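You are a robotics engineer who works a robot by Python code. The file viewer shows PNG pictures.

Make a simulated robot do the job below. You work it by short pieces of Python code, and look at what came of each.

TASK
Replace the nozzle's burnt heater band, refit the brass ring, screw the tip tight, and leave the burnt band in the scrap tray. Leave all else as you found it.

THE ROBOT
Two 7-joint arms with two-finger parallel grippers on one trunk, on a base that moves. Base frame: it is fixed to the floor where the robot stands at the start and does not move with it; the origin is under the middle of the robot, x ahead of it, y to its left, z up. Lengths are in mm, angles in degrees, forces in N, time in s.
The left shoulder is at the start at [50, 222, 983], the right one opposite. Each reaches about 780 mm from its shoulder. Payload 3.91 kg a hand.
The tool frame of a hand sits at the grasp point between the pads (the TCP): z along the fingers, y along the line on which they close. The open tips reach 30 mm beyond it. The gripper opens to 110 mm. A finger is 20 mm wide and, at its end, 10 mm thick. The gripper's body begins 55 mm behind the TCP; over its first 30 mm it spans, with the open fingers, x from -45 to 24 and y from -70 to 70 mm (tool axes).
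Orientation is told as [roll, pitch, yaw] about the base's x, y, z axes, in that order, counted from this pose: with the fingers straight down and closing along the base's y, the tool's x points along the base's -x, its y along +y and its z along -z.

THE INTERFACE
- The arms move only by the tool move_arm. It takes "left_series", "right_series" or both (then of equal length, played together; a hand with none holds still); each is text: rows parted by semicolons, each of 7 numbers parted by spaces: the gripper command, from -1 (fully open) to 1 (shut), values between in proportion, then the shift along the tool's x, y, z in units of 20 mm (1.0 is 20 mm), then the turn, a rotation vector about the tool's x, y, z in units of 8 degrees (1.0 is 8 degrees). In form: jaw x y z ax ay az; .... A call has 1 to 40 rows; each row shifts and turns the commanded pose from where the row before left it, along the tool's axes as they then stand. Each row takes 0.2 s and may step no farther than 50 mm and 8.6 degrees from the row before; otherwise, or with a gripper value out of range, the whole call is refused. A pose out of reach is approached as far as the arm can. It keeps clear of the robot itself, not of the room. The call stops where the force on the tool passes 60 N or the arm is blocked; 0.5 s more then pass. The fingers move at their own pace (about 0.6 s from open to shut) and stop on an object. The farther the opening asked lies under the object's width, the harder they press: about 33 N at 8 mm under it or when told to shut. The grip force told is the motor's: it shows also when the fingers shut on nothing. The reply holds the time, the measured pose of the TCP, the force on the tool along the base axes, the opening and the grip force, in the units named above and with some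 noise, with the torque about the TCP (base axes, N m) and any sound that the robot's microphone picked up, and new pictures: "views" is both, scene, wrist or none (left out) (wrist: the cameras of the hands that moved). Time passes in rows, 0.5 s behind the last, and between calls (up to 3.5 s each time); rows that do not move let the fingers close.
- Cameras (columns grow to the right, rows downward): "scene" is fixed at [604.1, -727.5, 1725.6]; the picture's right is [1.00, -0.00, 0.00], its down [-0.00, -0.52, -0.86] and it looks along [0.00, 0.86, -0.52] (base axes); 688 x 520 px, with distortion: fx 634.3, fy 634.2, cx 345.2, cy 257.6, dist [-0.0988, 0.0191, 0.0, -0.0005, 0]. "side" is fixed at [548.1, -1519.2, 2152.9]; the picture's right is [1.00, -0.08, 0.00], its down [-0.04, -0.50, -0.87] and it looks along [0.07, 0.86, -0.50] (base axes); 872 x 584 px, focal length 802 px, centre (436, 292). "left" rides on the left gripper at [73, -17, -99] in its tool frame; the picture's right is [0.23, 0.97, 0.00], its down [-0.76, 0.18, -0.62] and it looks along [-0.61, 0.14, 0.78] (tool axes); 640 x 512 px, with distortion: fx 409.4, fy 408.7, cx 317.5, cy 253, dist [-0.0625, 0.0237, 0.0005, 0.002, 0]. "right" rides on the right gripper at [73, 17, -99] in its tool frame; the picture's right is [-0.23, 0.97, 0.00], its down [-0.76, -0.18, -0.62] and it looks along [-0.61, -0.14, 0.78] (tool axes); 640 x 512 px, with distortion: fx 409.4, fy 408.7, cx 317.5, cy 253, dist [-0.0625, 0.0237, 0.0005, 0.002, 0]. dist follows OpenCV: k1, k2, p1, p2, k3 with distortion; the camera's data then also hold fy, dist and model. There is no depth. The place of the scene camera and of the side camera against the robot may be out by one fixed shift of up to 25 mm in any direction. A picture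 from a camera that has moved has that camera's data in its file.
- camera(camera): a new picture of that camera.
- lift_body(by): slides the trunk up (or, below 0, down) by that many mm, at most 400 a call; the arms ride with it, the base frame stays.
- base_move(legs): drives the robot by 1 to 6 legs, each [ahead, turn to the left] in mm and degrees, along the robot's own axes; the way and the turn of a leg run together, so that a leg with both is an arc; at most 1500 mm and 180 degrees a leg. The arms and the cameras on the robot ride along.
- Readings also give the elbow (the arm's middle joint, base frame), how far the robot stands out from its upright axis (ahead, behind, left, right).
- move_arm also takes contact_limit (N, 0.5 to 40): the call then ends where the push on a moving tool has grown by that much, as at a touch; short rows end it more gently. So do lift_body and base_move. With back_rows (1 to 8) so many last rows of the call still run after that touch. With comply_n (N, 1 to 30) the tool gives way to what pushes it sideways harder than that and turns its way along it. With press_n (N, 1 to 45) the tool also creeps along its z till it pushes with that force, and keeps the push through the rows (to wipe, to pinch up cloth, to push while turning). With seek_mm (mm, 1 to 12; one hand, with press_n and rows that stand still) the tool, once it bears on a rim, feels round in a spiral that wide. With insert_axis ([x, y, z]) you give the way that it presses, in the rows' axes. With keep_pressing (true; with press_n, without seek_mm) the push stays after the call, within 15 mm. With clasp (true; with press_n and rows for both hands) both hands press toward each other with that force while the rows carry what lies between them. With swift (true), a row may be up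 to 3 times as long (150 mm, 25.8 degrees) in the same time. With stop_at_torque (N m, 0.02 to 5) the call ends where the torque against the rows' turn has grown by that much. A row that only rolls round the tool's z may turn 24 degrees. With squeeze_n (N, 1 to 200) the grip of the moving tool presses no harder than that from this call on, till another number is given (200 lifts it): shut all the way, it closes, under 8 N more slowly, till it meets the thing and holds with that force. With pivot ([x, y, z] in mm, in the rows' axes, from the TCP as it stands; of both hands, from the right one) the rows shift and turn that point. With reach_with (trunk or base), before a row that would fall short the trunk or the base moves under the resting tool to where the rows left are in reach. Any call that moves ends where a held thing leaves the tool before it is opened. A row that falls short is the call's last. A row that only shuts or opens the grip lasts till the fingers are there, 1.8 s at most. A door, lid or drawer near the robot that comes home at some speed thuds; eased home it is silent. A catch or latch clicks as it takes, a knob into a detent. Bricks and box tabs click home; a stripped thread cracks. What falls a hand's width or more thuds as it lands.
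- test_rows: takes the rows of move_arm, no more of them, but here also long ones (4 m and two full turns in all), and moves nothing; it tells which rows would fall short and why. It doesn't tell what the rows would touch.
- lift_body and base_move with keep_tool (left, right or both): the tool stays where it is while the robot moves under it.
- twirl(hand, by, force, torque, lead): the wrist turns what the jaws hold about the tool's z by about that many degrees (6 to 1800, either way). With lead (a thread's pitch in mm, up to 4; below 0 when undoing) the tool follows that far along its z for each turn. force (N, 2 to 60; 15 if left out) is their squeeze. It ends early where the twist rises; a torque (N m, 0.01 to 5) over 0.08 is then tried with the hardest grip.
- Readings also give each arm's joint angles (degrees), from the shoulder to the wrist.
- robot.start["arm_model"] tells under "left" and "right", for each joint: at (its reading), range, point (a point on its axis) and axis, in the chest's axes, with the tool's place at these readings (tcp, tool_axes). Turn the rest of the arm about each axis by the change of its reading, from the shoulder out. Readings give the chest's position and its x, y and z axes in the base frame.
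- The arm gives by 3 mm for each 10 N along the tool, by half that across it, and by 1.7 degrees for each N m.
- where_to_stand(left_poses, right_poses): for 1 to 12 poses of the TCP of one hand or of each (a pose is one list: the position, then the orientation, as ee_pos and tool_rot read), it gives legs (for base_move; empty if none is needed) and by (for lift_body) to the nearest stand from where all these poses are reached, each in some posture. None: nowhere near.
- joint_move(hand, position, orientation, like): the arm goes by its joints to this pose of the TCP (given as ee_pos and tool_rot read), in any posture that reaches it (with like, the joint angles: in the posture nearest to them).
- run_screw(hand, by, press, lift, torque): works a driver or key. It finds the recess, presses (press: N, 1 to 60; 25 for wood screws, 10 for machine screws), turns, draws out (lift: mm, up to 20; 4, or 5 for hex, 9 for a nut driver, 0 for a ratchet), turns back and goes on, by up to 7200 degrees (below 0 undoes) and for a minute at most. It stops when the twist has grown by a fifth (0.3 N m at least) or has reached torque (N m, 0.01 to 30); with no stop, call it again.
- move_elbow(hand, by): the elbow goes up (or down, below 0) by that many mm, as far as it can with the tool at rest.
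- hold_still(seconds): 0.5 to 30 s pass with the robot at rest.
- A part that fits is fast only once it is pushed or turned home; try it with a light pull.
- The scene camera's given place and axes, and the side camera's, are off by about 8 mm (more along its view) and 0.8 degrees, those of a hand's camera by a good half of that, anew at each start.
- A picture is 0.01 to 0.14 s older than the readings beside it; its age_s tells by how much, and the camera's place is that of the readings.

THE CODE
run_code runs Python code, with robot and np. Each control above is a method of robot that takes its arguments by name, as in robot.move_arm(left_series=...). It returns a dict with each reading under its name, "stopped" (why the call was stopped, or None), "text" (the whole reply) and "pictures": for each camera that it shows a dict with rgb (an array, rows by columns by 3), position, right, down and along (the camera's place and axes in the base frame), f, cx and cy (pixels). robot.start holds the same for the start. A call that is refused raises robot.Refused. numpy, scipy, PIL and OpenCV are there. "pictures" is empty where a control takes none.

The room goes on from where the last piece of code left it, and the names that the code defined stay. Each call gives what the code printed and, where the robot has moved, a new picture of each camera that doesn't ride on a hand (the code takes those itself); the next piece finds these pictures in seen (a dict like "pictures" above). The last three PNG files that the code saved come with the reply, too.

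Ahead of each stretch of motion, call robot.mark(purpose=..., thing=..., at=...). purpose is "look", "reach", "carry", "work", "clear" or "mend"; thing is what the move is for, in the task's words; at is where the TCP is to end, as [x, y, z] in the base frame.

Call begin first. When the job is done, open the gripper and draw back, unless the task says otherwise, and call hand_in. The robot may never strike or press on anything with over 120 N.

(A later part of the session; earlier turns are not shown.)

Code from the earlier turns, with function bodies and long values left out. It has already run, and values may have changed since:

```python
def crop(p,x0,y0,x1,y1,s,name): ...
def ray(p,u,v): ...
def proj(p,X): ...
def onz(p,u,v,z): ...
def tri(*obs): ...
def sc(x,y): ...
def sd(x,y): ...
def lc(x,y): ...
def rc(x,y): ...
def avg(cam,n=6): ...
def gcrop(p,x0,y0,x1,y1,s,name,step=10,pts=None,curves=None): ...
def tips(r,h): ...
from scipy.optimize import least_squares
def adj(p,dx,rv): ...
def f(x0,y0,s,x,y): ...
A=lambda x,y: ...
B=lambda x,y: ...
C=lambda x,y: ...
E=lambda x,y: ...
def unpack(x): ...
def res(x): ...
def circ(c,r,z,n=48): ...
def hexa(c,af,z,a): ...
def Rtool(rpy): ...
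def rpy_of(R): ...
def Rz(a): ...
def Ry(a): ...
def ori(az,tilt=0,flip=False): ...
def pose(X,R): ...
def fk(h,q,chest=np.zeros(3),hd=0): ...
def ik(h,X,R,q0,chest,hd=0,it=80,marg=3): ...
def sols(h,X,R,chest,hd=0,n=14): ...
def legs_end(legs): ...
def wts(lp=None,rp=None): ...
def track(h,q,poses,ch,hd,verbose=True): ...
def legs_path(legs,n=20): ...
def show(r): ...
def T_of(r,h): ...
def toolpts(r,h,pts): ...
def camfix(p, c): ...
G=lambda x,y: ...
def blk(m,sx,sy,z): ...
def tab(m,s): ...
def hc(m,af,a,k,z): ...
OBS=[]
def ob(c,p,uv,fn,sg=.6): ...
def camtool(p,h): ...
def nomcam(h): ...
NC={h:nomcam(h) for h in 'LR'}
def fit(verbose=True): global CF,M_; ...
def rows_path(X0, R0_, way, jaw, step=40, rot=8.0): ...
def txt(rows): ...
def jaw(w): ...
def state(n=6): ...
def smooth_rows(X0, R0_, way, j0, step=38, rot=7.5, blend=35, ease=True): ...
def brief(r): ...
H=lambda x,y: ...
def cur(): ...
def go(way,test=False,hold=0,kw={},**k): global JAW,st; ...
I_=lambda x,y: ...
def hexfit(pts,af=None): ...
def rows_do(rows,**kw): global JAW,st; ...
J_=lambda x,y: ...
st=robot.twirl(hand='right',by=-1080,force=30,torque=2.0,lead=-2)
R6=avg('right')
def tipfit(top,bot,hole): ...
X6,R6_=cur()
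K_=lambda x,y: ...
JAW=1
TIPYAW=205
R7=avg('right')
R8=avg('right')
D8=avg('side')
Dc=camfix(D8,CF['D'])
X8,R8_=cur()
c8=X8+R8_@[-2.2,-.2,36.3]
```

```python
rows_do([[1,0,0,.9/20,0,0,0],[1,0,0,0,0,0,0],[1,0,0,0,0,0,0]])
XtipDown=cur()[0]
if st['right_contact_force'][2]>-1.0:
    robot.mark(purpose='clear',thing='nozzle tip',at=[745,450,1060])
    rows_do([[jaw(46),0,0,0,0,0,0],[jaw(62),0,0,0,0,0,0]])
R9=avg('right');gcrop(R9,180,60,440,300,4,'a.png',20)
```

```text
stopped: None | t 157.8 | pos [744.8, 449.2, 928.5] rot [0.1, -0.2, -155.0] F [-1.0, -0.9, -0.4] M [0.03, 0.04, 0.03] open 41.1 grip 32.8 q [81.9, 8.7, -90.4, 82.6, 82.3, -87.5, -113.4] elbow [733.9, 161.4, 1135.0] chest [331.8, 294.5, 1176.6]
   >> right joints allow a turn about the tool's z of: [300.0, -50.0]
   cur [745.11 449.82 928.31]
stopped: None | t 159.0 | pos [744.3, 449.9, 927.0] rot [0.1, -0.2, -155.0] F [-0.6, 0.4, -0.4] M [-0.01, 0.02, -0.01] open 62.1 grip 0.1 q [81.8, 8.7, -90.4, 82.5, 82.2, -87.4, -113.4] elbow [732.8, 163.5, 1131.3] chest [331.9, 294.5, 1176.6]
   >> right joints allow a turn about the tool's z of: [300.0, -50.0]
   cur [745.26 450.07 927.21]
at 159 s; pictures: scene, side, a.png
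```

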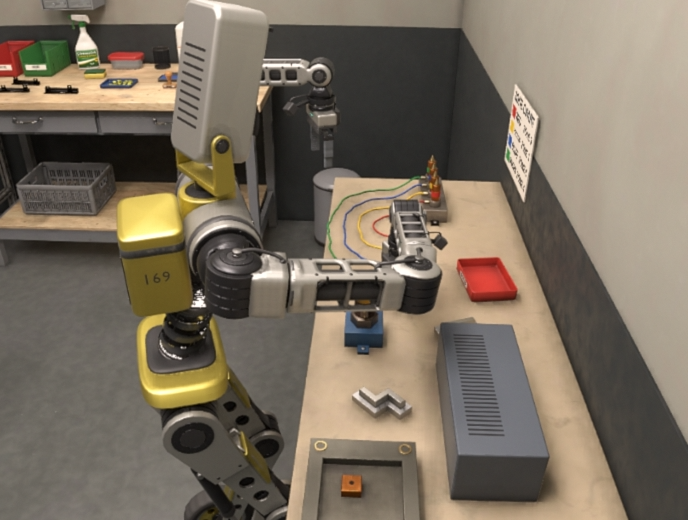

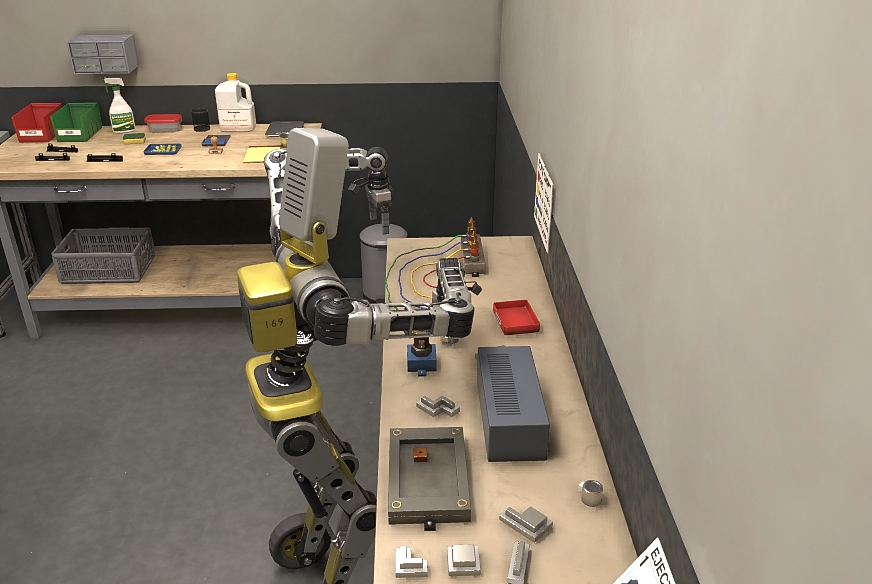

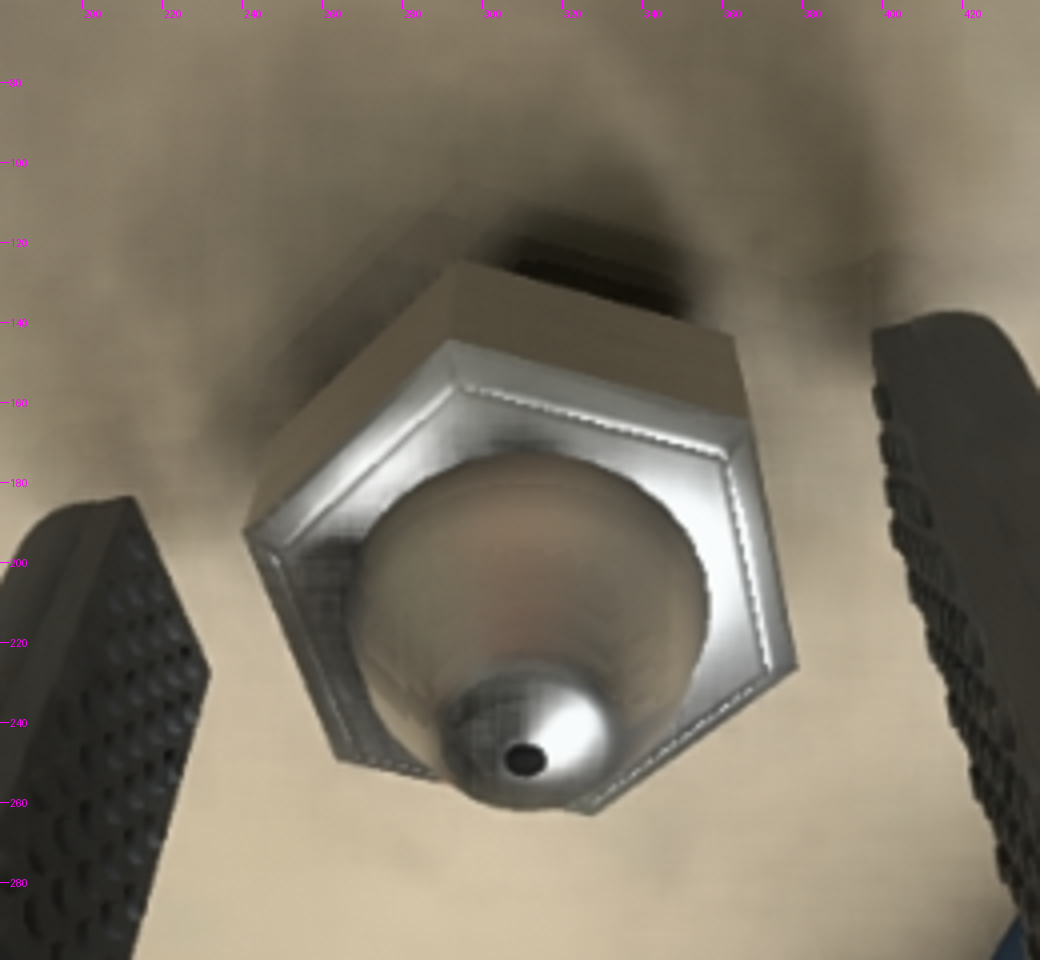

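```python
M9=lambda x,y:f(180,60,4,x,y)
v9=tipfit(((2,M9(452,339)),(1,M9(748,420)),(0,M9(799,667)),(5,M9(592,816)),(4,M9(338,758)),(3,M9(243,530))),((2,M9(461,260)),(1,M9(733,336))),M9(525,760));print(v9)
X9,R9_=cur();TIPW=X9+R9_@v9[0][:3];print('tip hex top centre',TIPW)
robot.mark(purpose='reach',thing='brass ring',at=[661,342,1016])
go([([741,445,1030],ori(212),jaw(66)),([690,378,1075],ori(240),jaw(68)),([661,341.7,1052],ori(250),jaw(68))],step=34,blend=30)
R10=avg('right');gcrop(R10,160,0,460,280,4,'a.png',20)
```

```text
(array([ -2.56,   0.39,  19.54, 119.27,  -0.4 ,  -0.03]), np.float64(0.81))
tip hex top centre [743.06 448.58 907.68]
stopped: None | t 161.6 | pos [660.7, 340.0, 1053.1] rot [0.0, 0.1, -110.0] F [-0.1, -0.2, -0.1] M [0.02, 0.0, 0.01] open 68.2 grip 0.0 q [93.7, 27.3, -80.5, 119.4, 98.4, -98.2, -139.4] elbow [745.3, 67.4, 1196.0] chest [331.3, 295.0, 1178.9]
   >> right joints allow a turn about the tool's z of: [360.0, -30.0]
   cur [ 661.17  340.21 1053.39]
at 162 s; pictures: scene, side, a.png
```

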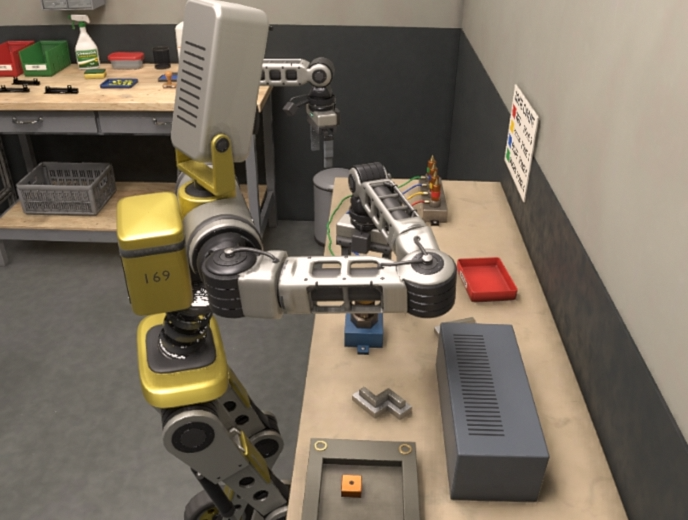

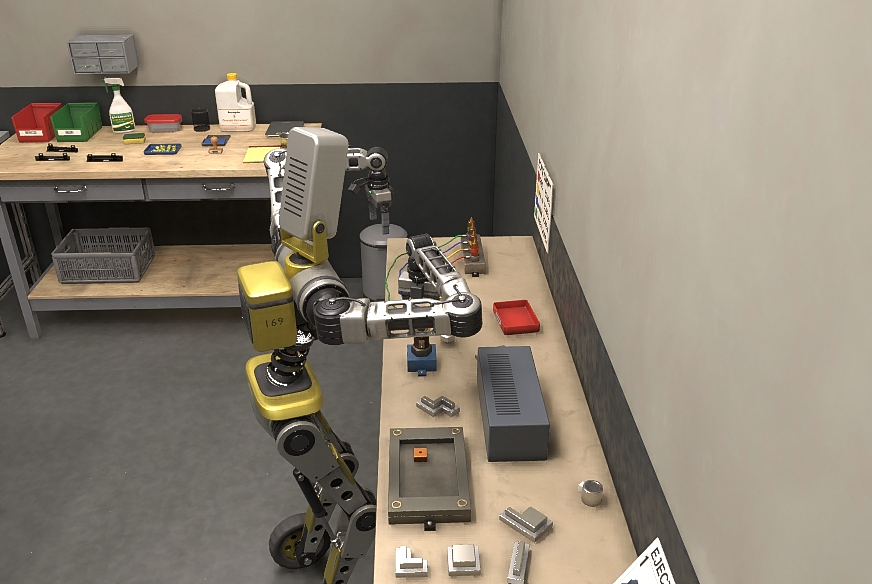

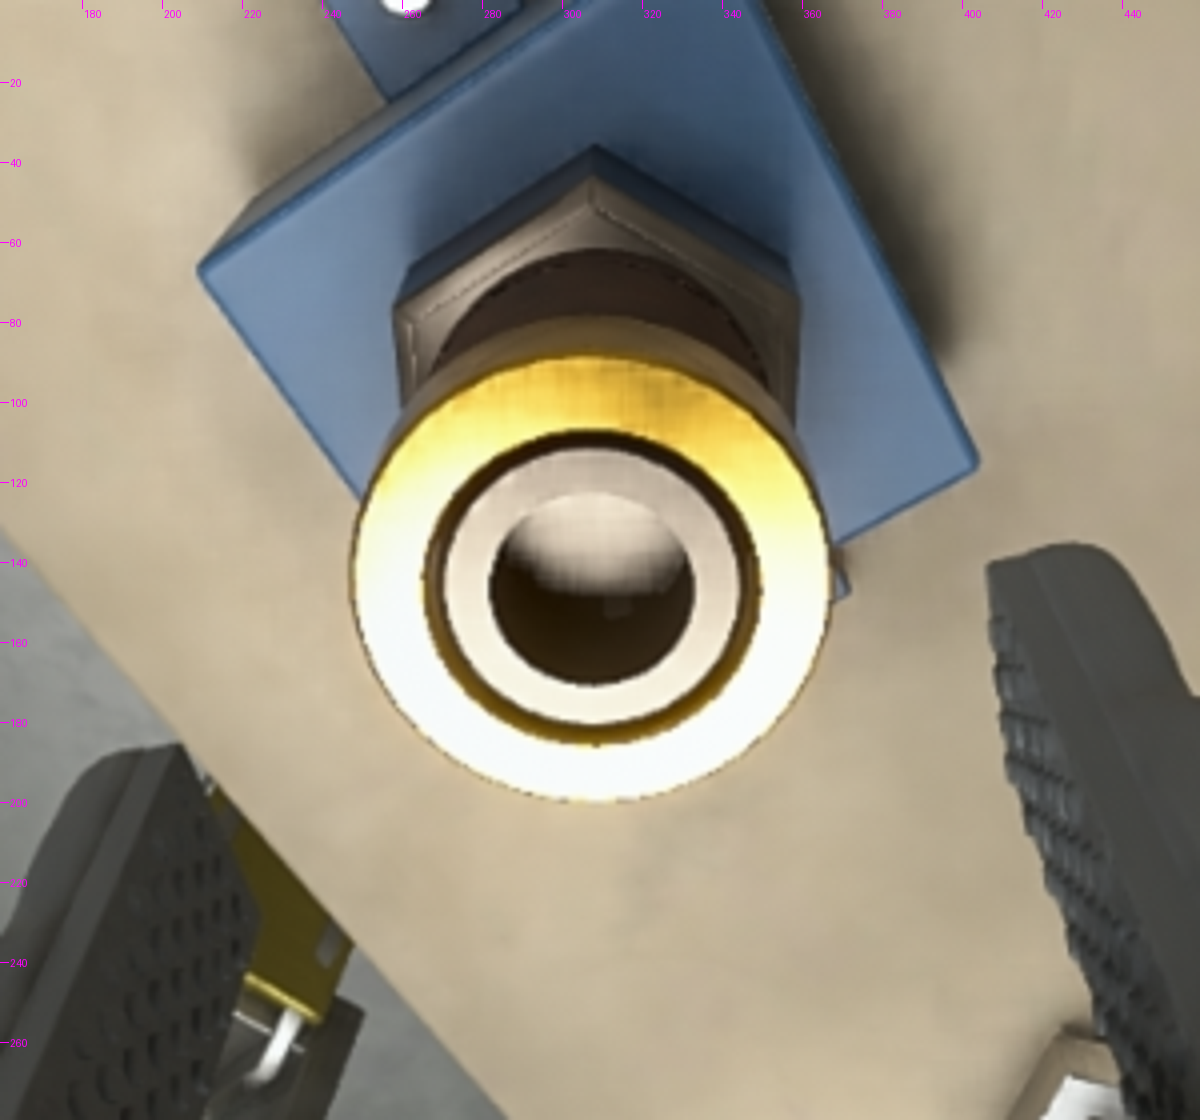

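```python
N_=lambda x,y:f(160,0,4,x,y)
del OBS[-5:]
for k,uv in ((0,N_(595,144)),(1,N_(409,268)),(5,N_(787,262))): ob('R',R10,uv,lambda m,k=k:hc(m,m['haf'],m['ha'],k,m['zb']),1)
for k,uv in ((0,N_(593,176)),(1,N_(391,307)),(5,N_(801,302))): ob('R',R10,uv,lambda m,k=k:hc(m,m['haf'],m['ha'],k,m['zh']),1)
ob('R',R10,N_(195,270),lambda m:blk(m,-1,1,m['zb']),1.5);ob('R',R10,N_(982,465),lambda m:blk(m,1,-1,m['zb']),1.5)
Q_=lambda x,y:f(180,20,4,x,y)
ob('R',R6,Q_(899,171),lambda m:tab(m,-1),1);ob('R',R6,Q_(234,391),lambda m:tab(m,1),1)
for k,uv in ((5,Q_(476,130)),(4,Q_(700,181))): ob('R',R6,uv,lambda m,k=k:hc(m,m['haf'],m['ha'],k,m['zb']),1)
s=fit()
nc=camfix(NC['R'],CF['R'])
def circfit(p,uvs,z):
    Pp=np.array([onz(p,u,v,z)[:2] for u,v in uvs]);s=least_squares(lambda v:np.hypot(*(Pp-v[:2]).T)-v[2],[*Pp.mean(0),15]);return s.x,round(np.abs(s.fun).max(),2)
Rc=camfix(R10,CF['R'])
for z in (992,995,998):
    print(z,'ring',circfit(Rc,[N_(*a) for a in((592,353),(349,575),(833,575),(592,803))],z),'in',circfit(Rc,[N_(*a) for a in((592,428),(423,585),(762,585),(592,745))],z),'barrel',circfit(Rc,[N_(*a) for a in((592,448),(445,585),(740,585),(592,724))],z),'bore',circfit(Rc,[N_(*a) for a in((592,493),(490,588),(696,588),(592,686))],z))
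Nn=(M_['nx'],M_['ny'])
gcrop(Rc,220,20,420,220,5,'a.png',20,curves=[proj(Rc,c) for c in (circ(Nn,24,995),circ(Nn,24,983),circ(Nn,21,M_['zh']))])
```

```text
cost 92.4 n 296
{'nx': (661.0, 0.1), 'ny': (341.5, 0.1), 'zt': (882.6, 1.5), 'zb': (921.1, 1.3), 'by': (-2.1, 0.2), 'bw': (38.9, 0.2), 'zh': (941.0, 1.3), 'haf': (49.0, 0.2), 'ha': (27.8, 0.3), 'z0': (995.8, 1.3), 'z1': (1011.5, 1.2), 'taf': (40.8, 0.2), 'ta': (28.1, 0.2), 'ztop': (1032.3, 1.3), 'tabr': (51.5, 0.2), 'tabz': (892.1, 1.4), 'fo': (55.4, 0.2), 'fz': (29.5, 1.3)}
{'S': array([ 6.45,  1.52,  2.02, -0.22,  0.38, -0.72]), 'D': array([ 2.99,  1.63,  9.23,  0.72, -0.11, -0.31]), 'L': array([-0.19, -4.17,  5.85, -0.45, -0.46, -0.06]), 'R': array([1.97, 0.88, 6.77, 0.02, 0.27, 0.06])}
992 ring (array([660.61, 340.47,  24.45]), np.float64(0.09)) in (array([660.79, 340.49,  17.2 ]), np.float64(0.0)) barrel (array([660.96, 340.74,  14.96]), np.float64(0.0)) bore (array([661.01, 340.73,  10.46]), np.float64(0.01))
995 ring (array([661.39, 341.57,  23.98]), np.float64(0.09)) in (array([661.57, 341.58,  16.87]), np.float64(0.0)) barrel (array([661.74, 341.83,  14.67]), np.float64(0.0)) bore (array([661.79, 341.82,  10.26]), np.float64(0.01))
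998 ring (array([662.17, 342.67,  23.51]), np.float64(0.09)) in (array([662.35, 342.68,  16.54]), np.float64(0.0)) barrel (array([662.51, 342.92,  14.38]), np.float64(0.0)) bore (array([662.56, 342.91,  10.06]), np.float64(0.01))
at 162 s; pictures: a.png
```

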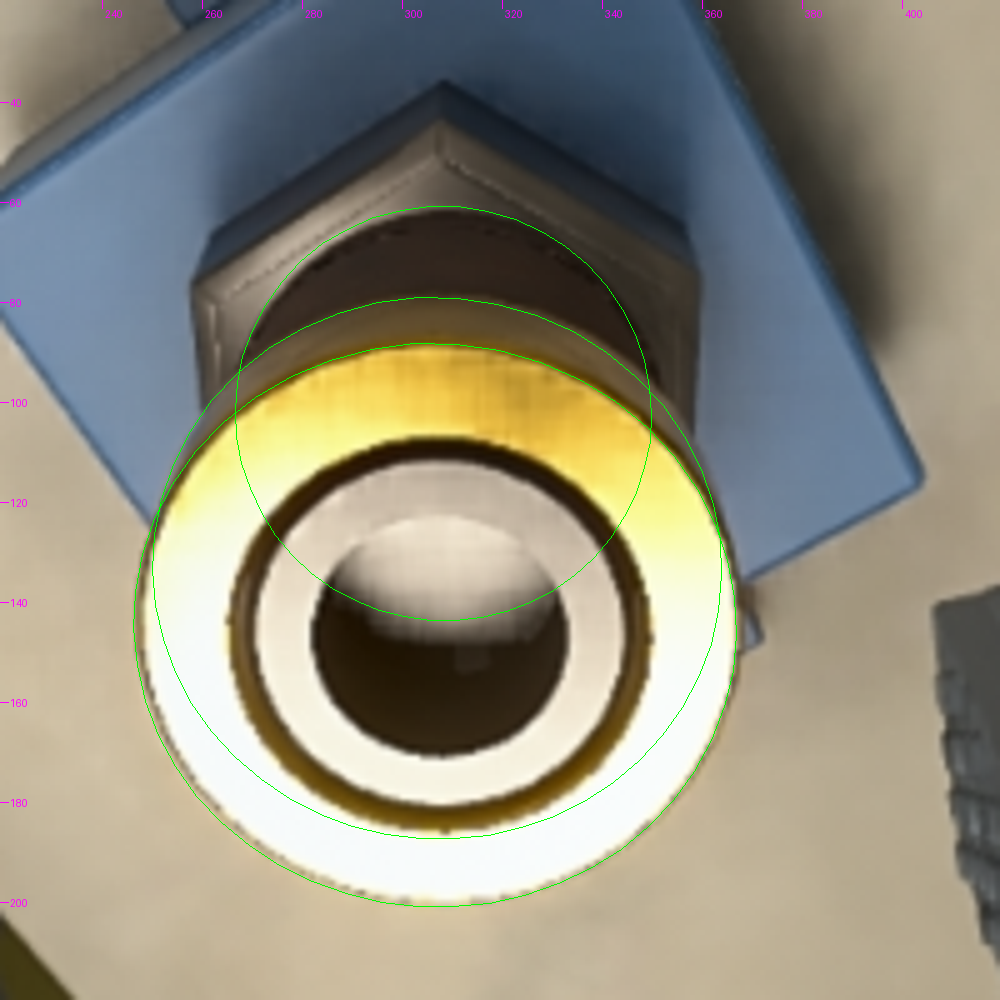

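```python
NX=np.array([661.1,341.5])
def go2(way,extra,kw={},**k):
    global st,JAW
    X,R=cur();rows=smooth_rows(X,R,way,JAW,**k)+extra
    t=robot.test_rows(right_series=txt(rows))['text']
    if 'short' in t: print(len(rows),'rows; test:',t);return None
    return rows_do(rows,**kw)
still=lambda j,n=1:[[j,0,0,0,0,0,0]]*n
go2([([*NX,1016.5],ori(250),jaw(58))],still(jaw(54))+still(1,3),step=14)
R11=avg('right');gcrop(R11,180,60,440,300,4,'a.png',20)
Xring,Rring=cur()
```

```text
stopped: None | t 163.9 | pos [660.4, 341.8, 1014.5] rot [0.0, 0.1, -110.0] F [0.8, -0.3, -0.7] M [0.03, 0.02, -0.02] open 47.1 grip 32.7 q [91.1, 27.4, -85.1, 120.2, 93.5, -94.3, -139.4] elbow [742.0, 68.3, 1183.3] chest [331.6, 293.9, 1176.1]
   >> right joints allow a turn about the tool's z of: [310.0, -30.0]
   cur [ 660.42  342.01 1015.19]
at 164 s; pictures: scene, side, a.png
```

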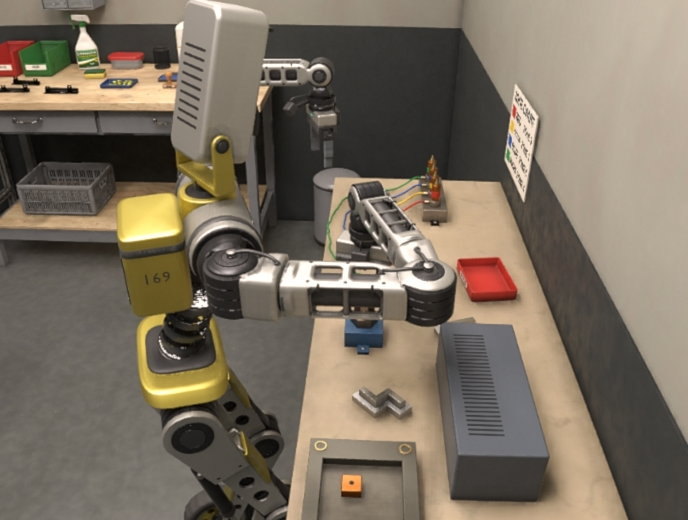

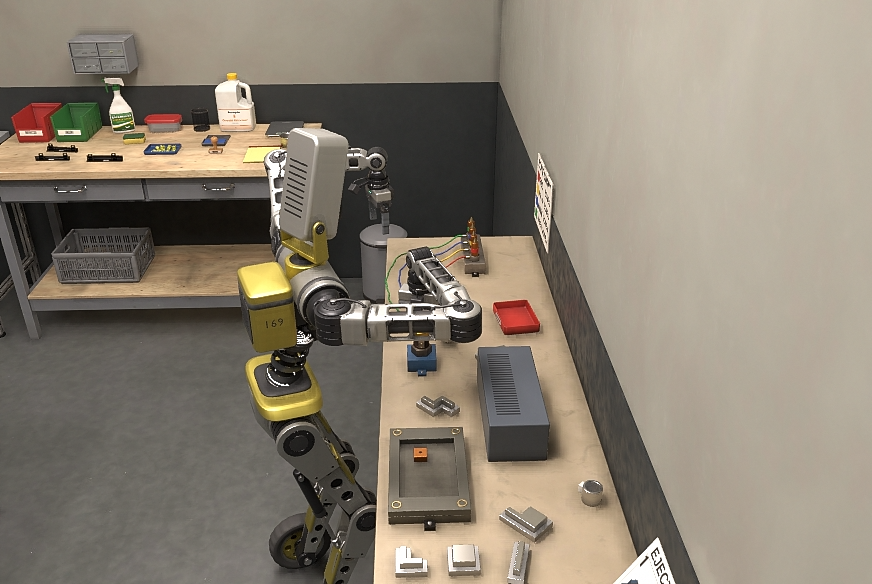

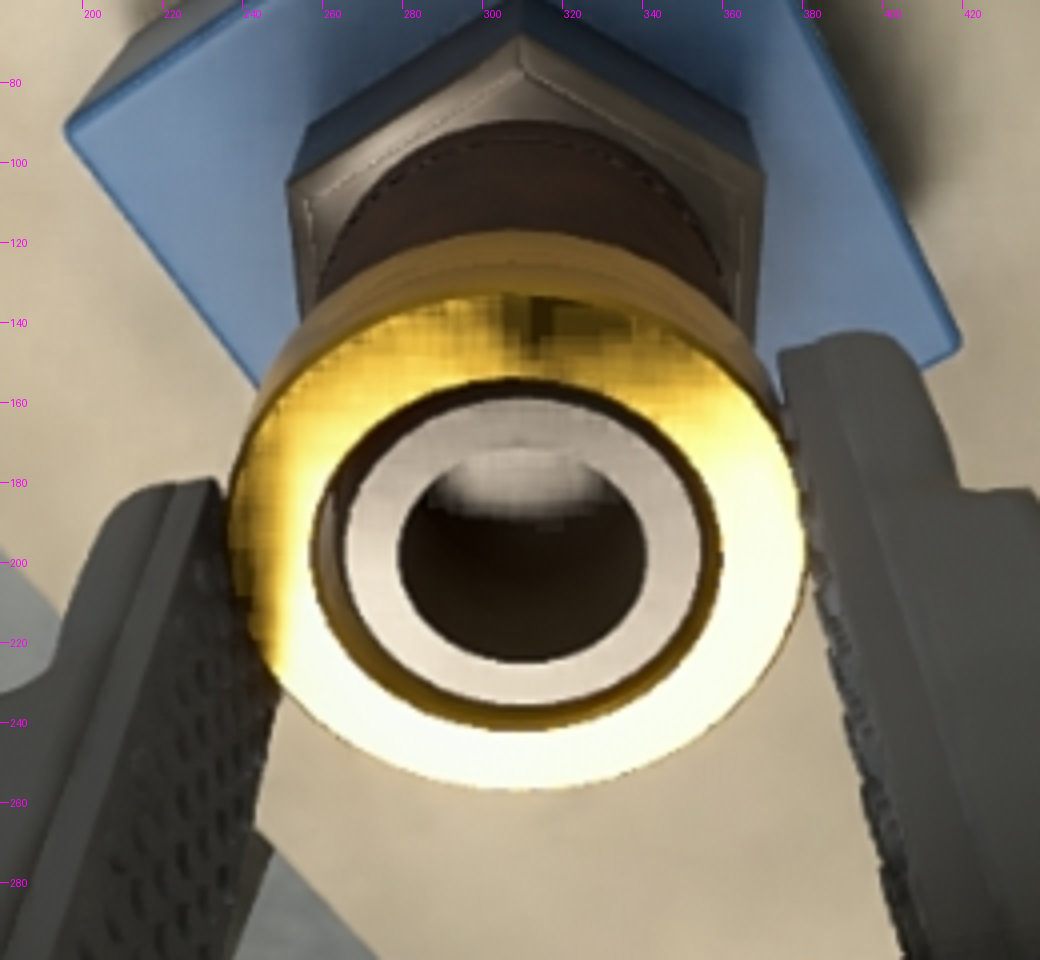

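```python
RINGXY=np.array([692.,224.])
robot.mark(purpose='carry',thing='brass ring',at=[692,224,914])
go([([Xring[0],Xring[1],1052],Rring,1),([685,250,1035],ori(250),1),([*RINGXY,975],ori(250),1),([*RINGXY,925],ori(250),1)],step=28,blend=16)
R12=avg('right');crop(R12,0,0,640,512,1.8,'right.png')
```

```text
stopped: None | t 166.5 | pos [693.0, 222.8, 923.5] rot [0.0, 0.0, -110.0] F [-0.2, 0.3, -1.6] M [0.02, 0.03, 0.0] open 47.1 grip 32.9 q [78.2, 54.1, -90.7, 130.1, 78.0, -86.7, -156.0] elbow [695.1, -64.9, 1135.5] chest [331.4, 292.9, 1175.5]
   >> right joints allow a turn about the tool's z of: [330.0, -10.0]
   cur [693.29 222.93 924.3 ]
at 167 s; pictures: scene, side, right.png
```

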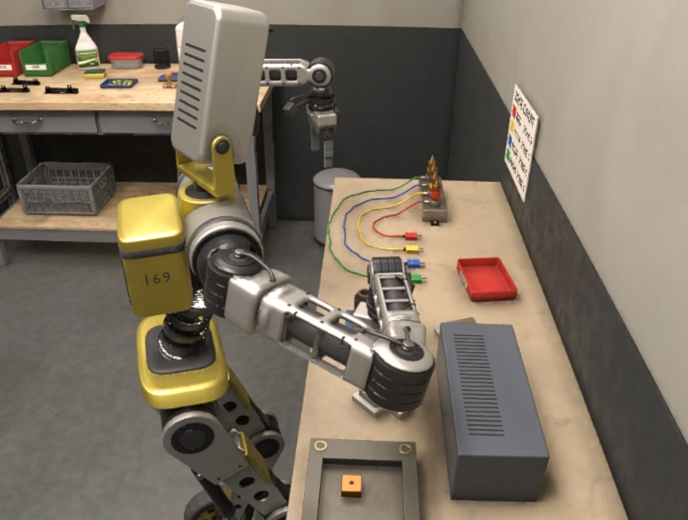

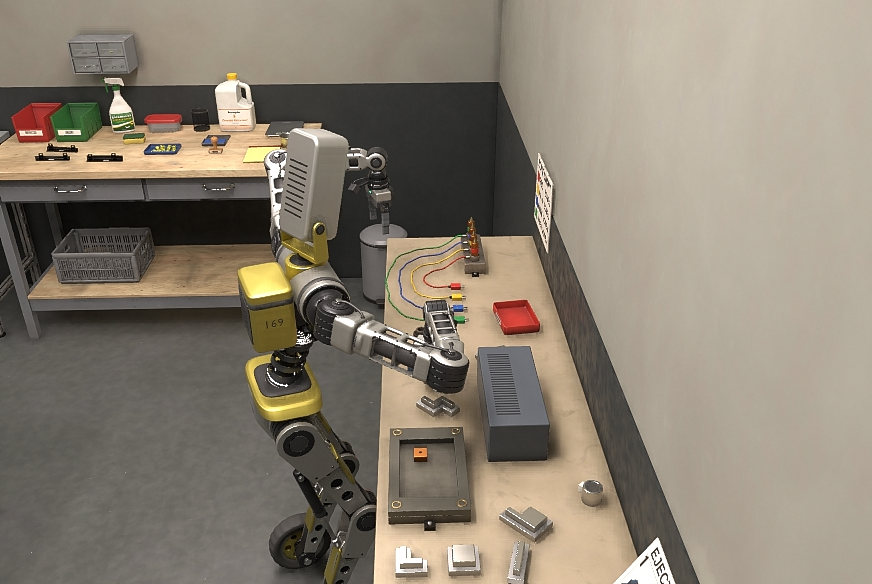

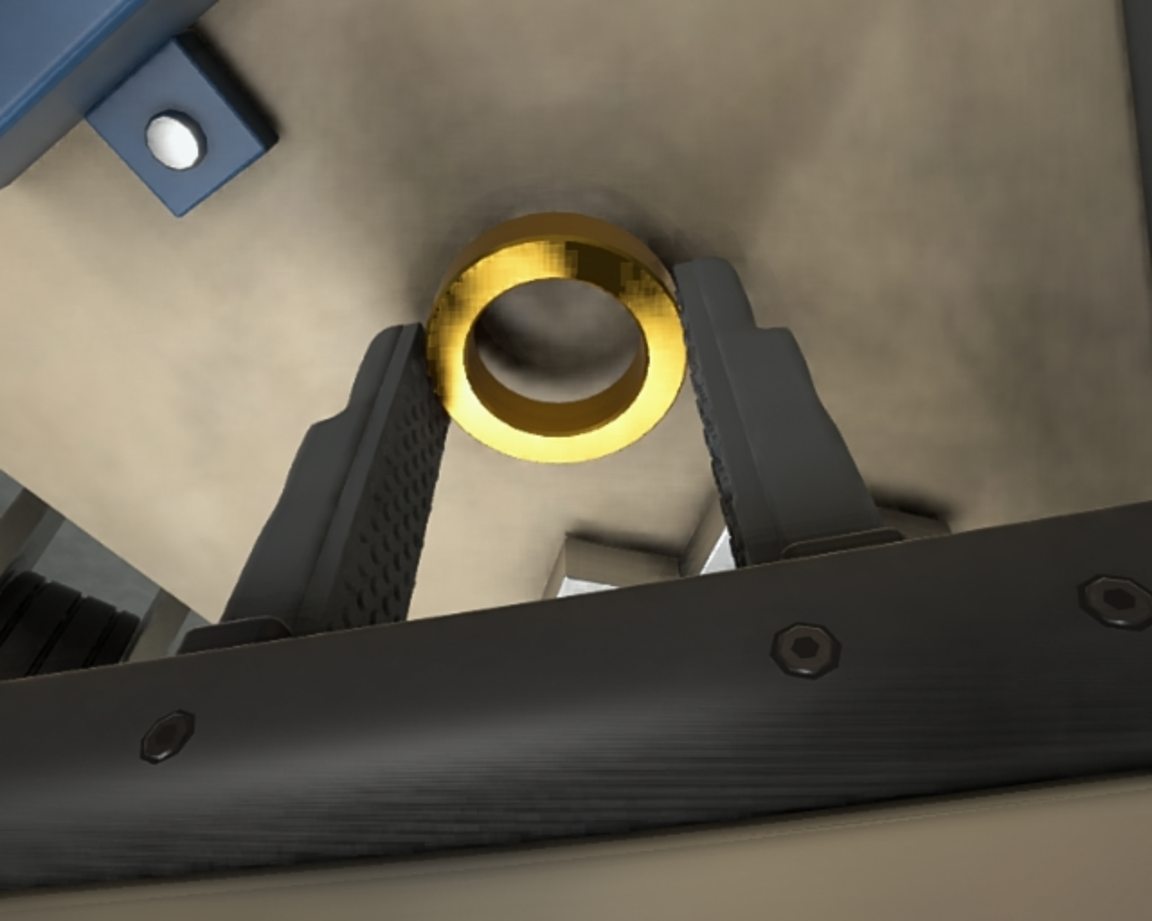

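```python
rows_do([[1,0,0,2.5/20,0,0,0]]*2+[[1,0,0,1.5/20,0,0,0]]*8,contact_limit=4)
XringDown=cur()[0]
if st['stopped']:
    robot.mark(purpose='clear',thing='brass ring',at=[692,224,960])
    rows_do([[1,0,0,.4/20,0,0,0],[jaw(52),0,0,0,0,0,0],[jaw(66),0,0,0,0,0,0]])
R13=avg('right');gcrop(R13,180,60,440,300,4,'a.png',20);X13,R13_=cur()
```

```text
stopped: stopped in row 9 (right hand): the force on the tool changed by as much as was asked; the commanded pose now lies on the row's line, as far along as the tool got | t 168.8 | pos [692.0, 225.3, 913.1] rot [0.0, 0.1, -110.0] F [0.4, 1.4, 0.0] M [0.04, -0.03, 0.02] open 47.1 grip 33.0 q [76.7, 53.5, -91.7, 129.5, 75.9, -85.6, -155.8] elbow [695.3, -61.6, 1131.0] chest [331.3, 292.9, 1175.4]
   >> right joints allow a turn about the tool's z of: [330.0, -10.0]
   >> stopped in row 9 (right hand): the force on the tool changed by as much as was asked; the commanded pose now lies on the row's line, as far along as the tool got
   cur [692.47 225.61 913.44]
stopped: None | t 169.9 | pos [692.0, 225.3, 913.1] rot [0.0, 0.1, -110.0] F [-0.9, -0.2, 0.2] M [-0.02, -0.02, -0.02] open 65.9 grip 0.1 q [76.7, 53.5, -91.7, 129.5, 75.9, -85.6, -155.8] elbow [695.3, -61.6, 1131.0] chest [331.3, 292.9, 1175.5]
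   >> right joints allow a turn about the tool's z of: [330.0, -10.0]
   cur [692.47 225.61 913.39]
at 170 s; pictures: scene, side, a.png
```

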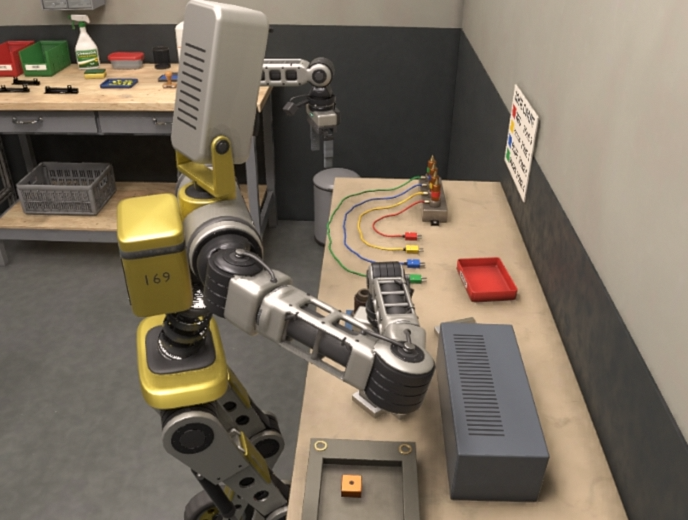

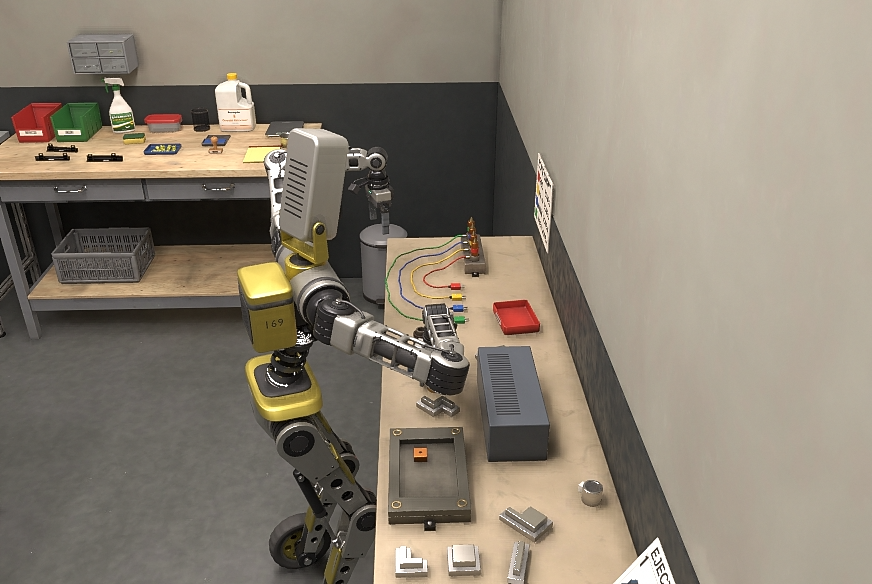

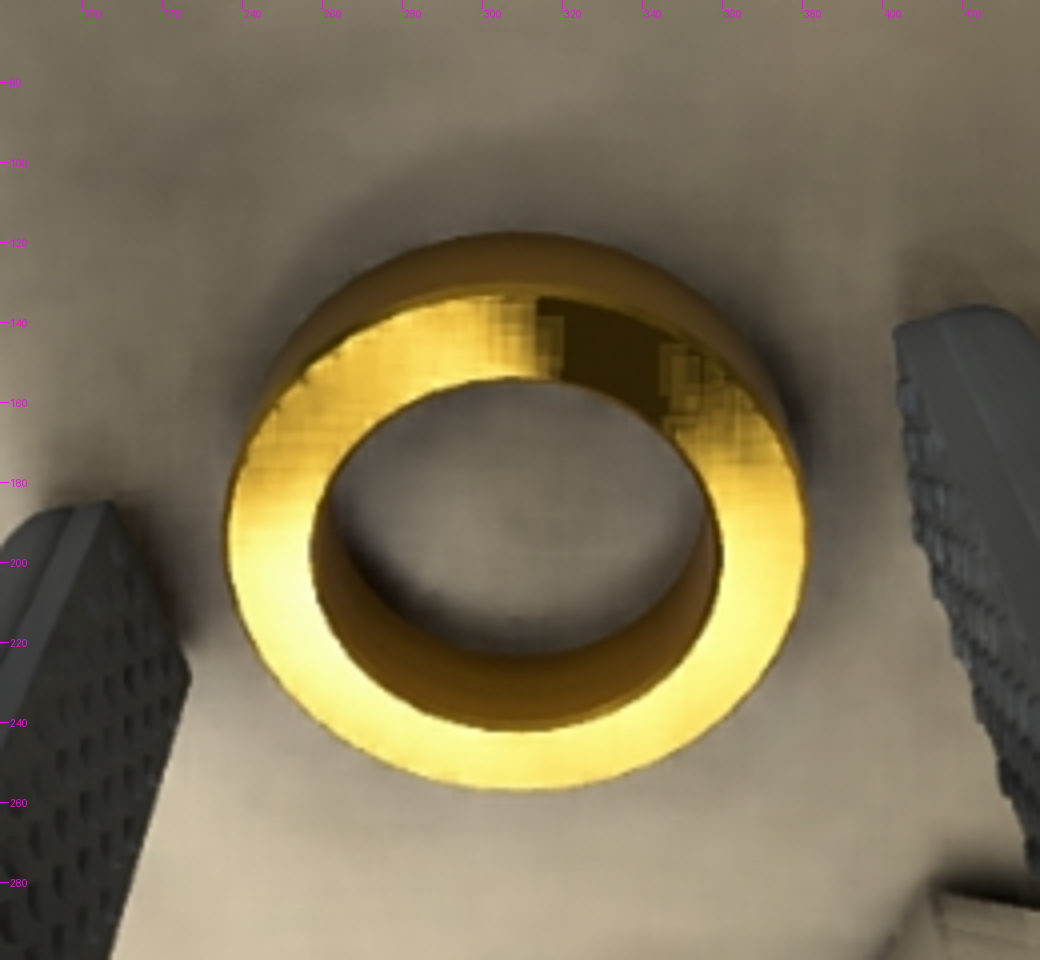

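```python
LEAN=30;CP=18.
def band_tcp(C,az,lean=LEAN): 
    R=ori(az,lean,True);return np.array(C,float)-CP*R[:,2],R
Xb,Rb=band_tcp([*NX,963.5],88)
robot.mark(purpose='reach',thing='burnt heater band',at=list(Xb))
go([([691,228,965],ori(71,3,True),jaw(70)),([665,288,1015],ori(86,21,True),jaw(72)),(Xb+[0,-14,17],Rb,jaw(72)),(Xb,Rb,jaw(64))],step=26,blend=22)
R14=avg('right');crop(R14,0,0,640,512,1.8,'right.png')
```

```text
stopped: None | t 172.2 | pos [660.9, 331.2, 977.5] rot [-0.2, 29.8, -92.1] F [0.2, 0.6, -0.7] M [0.04, 0.0, -0.01] open 64.4 grip 0.1 q [75.6, 50.1, -82.4, 136.2, 73.2, -65.3, -163.8] elbow [703.3, -49.1, 1125.1] chest [330.9, 293.2, 1173.7]
   >> right joints allow a turn about the tool's z of: [360.0, -10.0]
   cur [661.03 332.01 977.68]
at 172 s; pictures: scene, side, right.png
```

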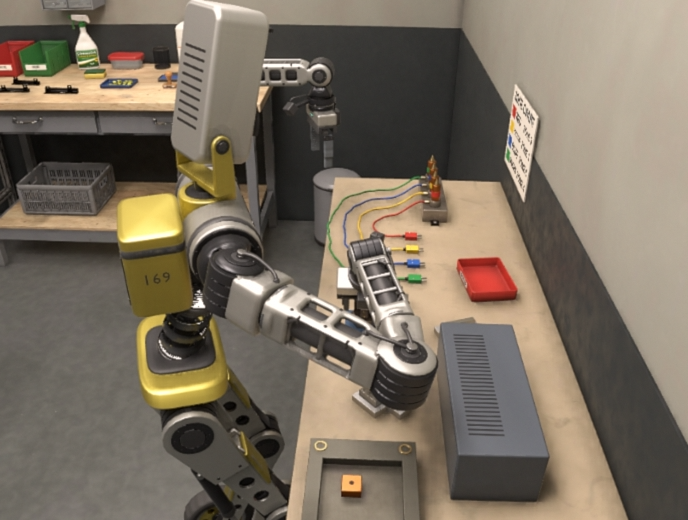

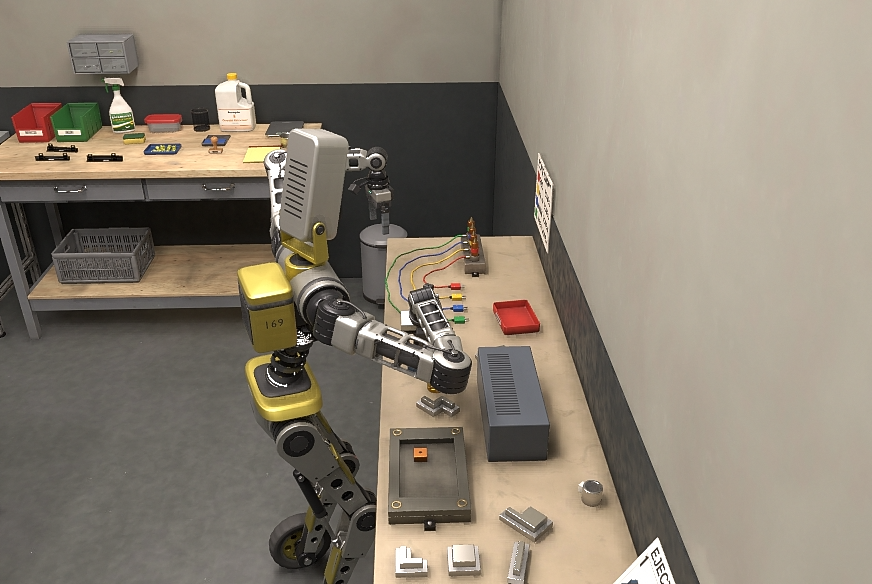

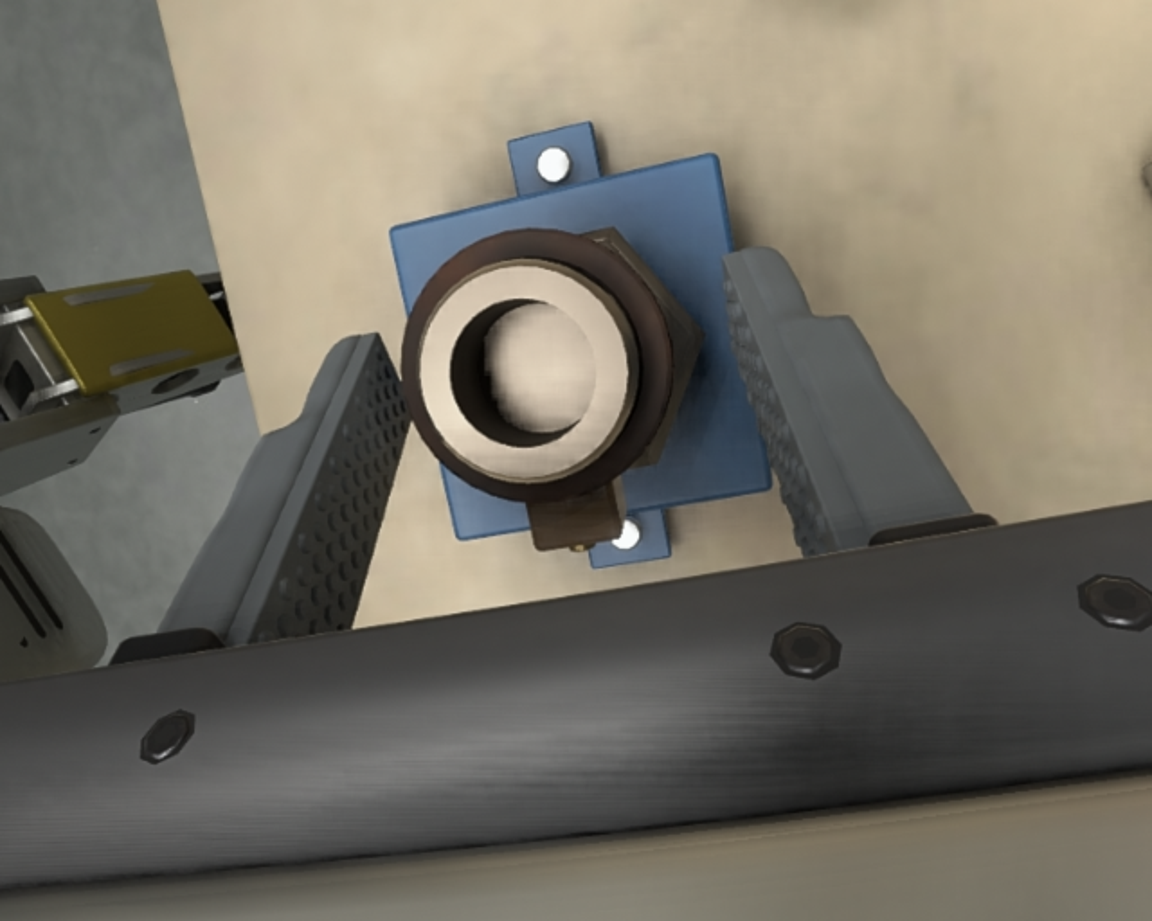

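```python
Rc=camfix(R14,CF['R']);U=lambda x,y:(x/1.8-.5,y/1.8-.5)
print('barrel',circfit(Rc,[U(*a) for a in((523,265),(421,372),(627,372),(525,478))],995),'bore',circfit(Rc,[U(*a) for a in((525,298),(451,372),(596,372),(525,447))],995))
print('band',circfit(Rc,[U(*a) for a in((537,228),(402,368),(670,365),(535,501))],983))
X14,R14_=cur();print('contact point',X14+CP*R14_[:,2])
robot.mark(purpose='work',thing='burnt heater band',at=list(Xb))
rows_do(still(jaw(48))+still(1,3))
R15=avg('right');gcrop(R15,180,90,440,330,4,'a.png',20);X15,R15_=cur()
```

```text
barrel (array([661.02, 342.79,  14.19]), np.float64(0.12)) bore (array([661.08, 342.79,   9.96]), np.float64(0.06))
band (array([660.55, 343.12,  20.49]), np.float64(0.03))
contact point [661.29 340.95 962.06]
stopped: None | t 173.3 | pos [660.9, 331.2, 977.6] rot [-0.2, 29.8, -92.1] F [-0.1, 0.0, -0.4] M [-0.01, 0.0, 0.03] open 42.4 grip 33.5 q [75.6, 50.1, -82.5, 136.2, 73.2, -65.3, -163.7] elbow [703.3, -49.1, 1125.1] chest [330.9, 293.3, 1173.7]
   >> right joints allow a turn about the tool's z of: [360.0, -10.0]
   cur [660.98 332.01 977.78]
at 173 s; pictures: scene, side, a.png
```

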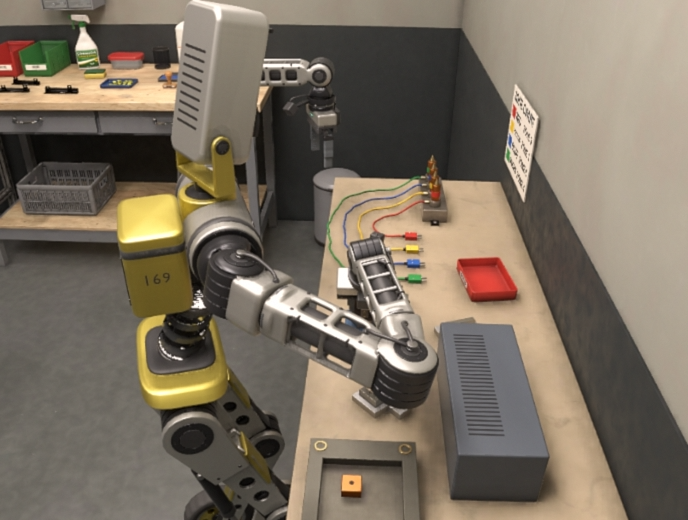

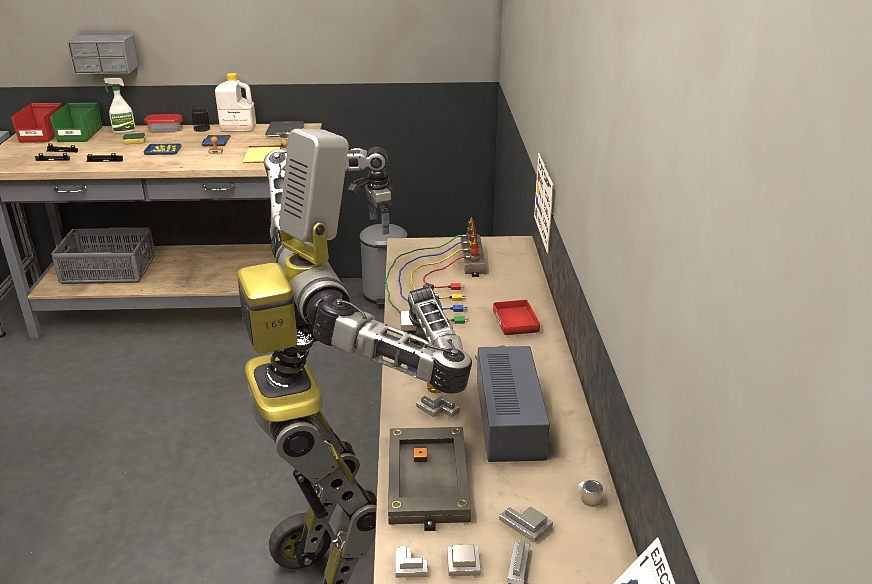

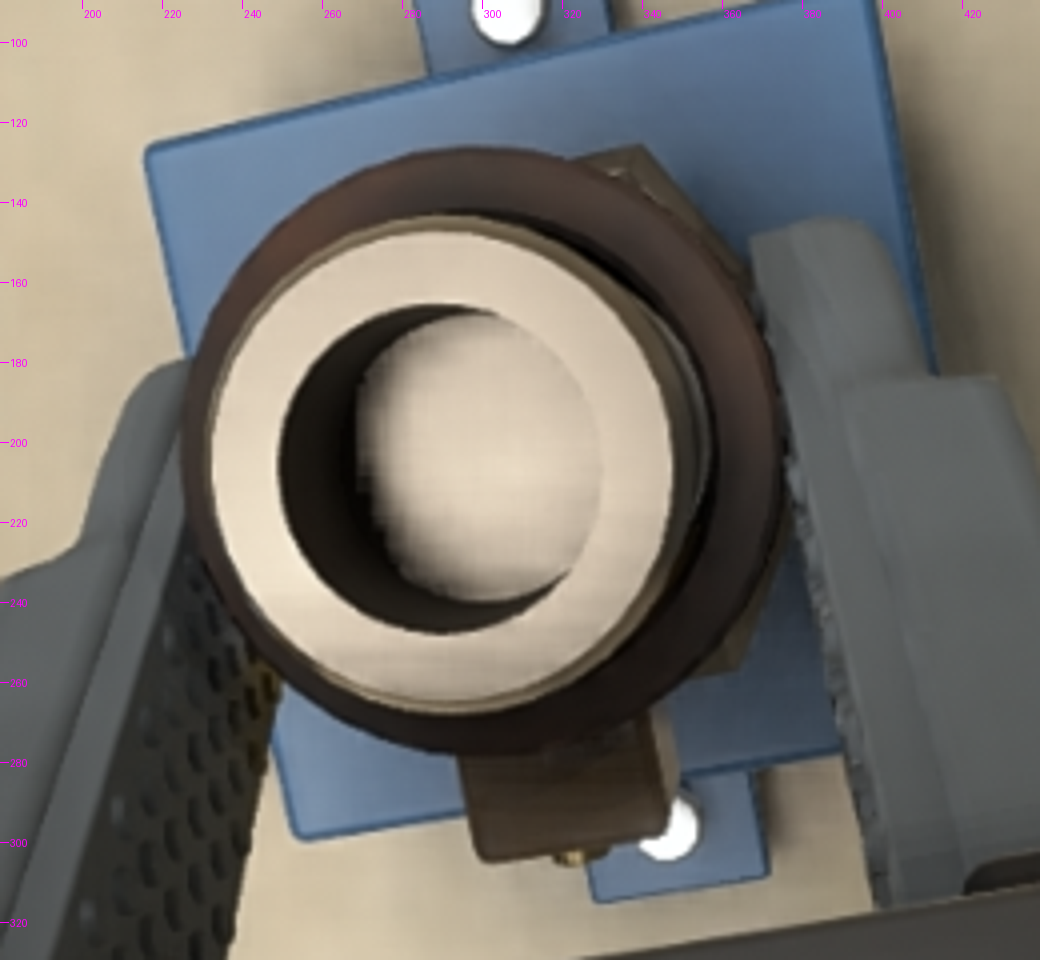

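```python
Xt,Rt=band_tcp([956,526,917],42)
up=X15+[0,0,66]
go([(up,R15_,1),(band_tcp([830,450,1010],58)[0],ori(58,30,True),1),(Xt+[0,0,45],Rt,1),(Xt-[0,0,14],Rt,1)],test=True)
robot.mark(purpose='work',thing='burnt heater band',at=list(up))
go([(up,R15_,1)],step=6,kw=dict(contact_limit=25))
R16=avg('right');gcrop(R16,180,90,440,330,4,'a.png',20);X16,R16_=cur()
```

```text
14 rows; test: every row is in reach
stopped: None | t 176.5 | pos [660.8, 331.1, 1044.5] rot [-0.2, 29.8, -92.1] F [-0.3, 0.4, 0.2] M [-0.04, -0.03, 0.03] open 42.4 grip 33.7 q [84.0, 49.4, -74.9, 136.4, 86.5, -71.5, -162.8] elbow [709.6, -43.3, 1156.2] chest [330.9, 293.2, 1173.7]
   >> right joints allow a turn about the tool's z of: [330.0, -10.0]
   cur [ 660.18  330.61 1045.08]
at 177 s; pictures: scene, side, a.png
```

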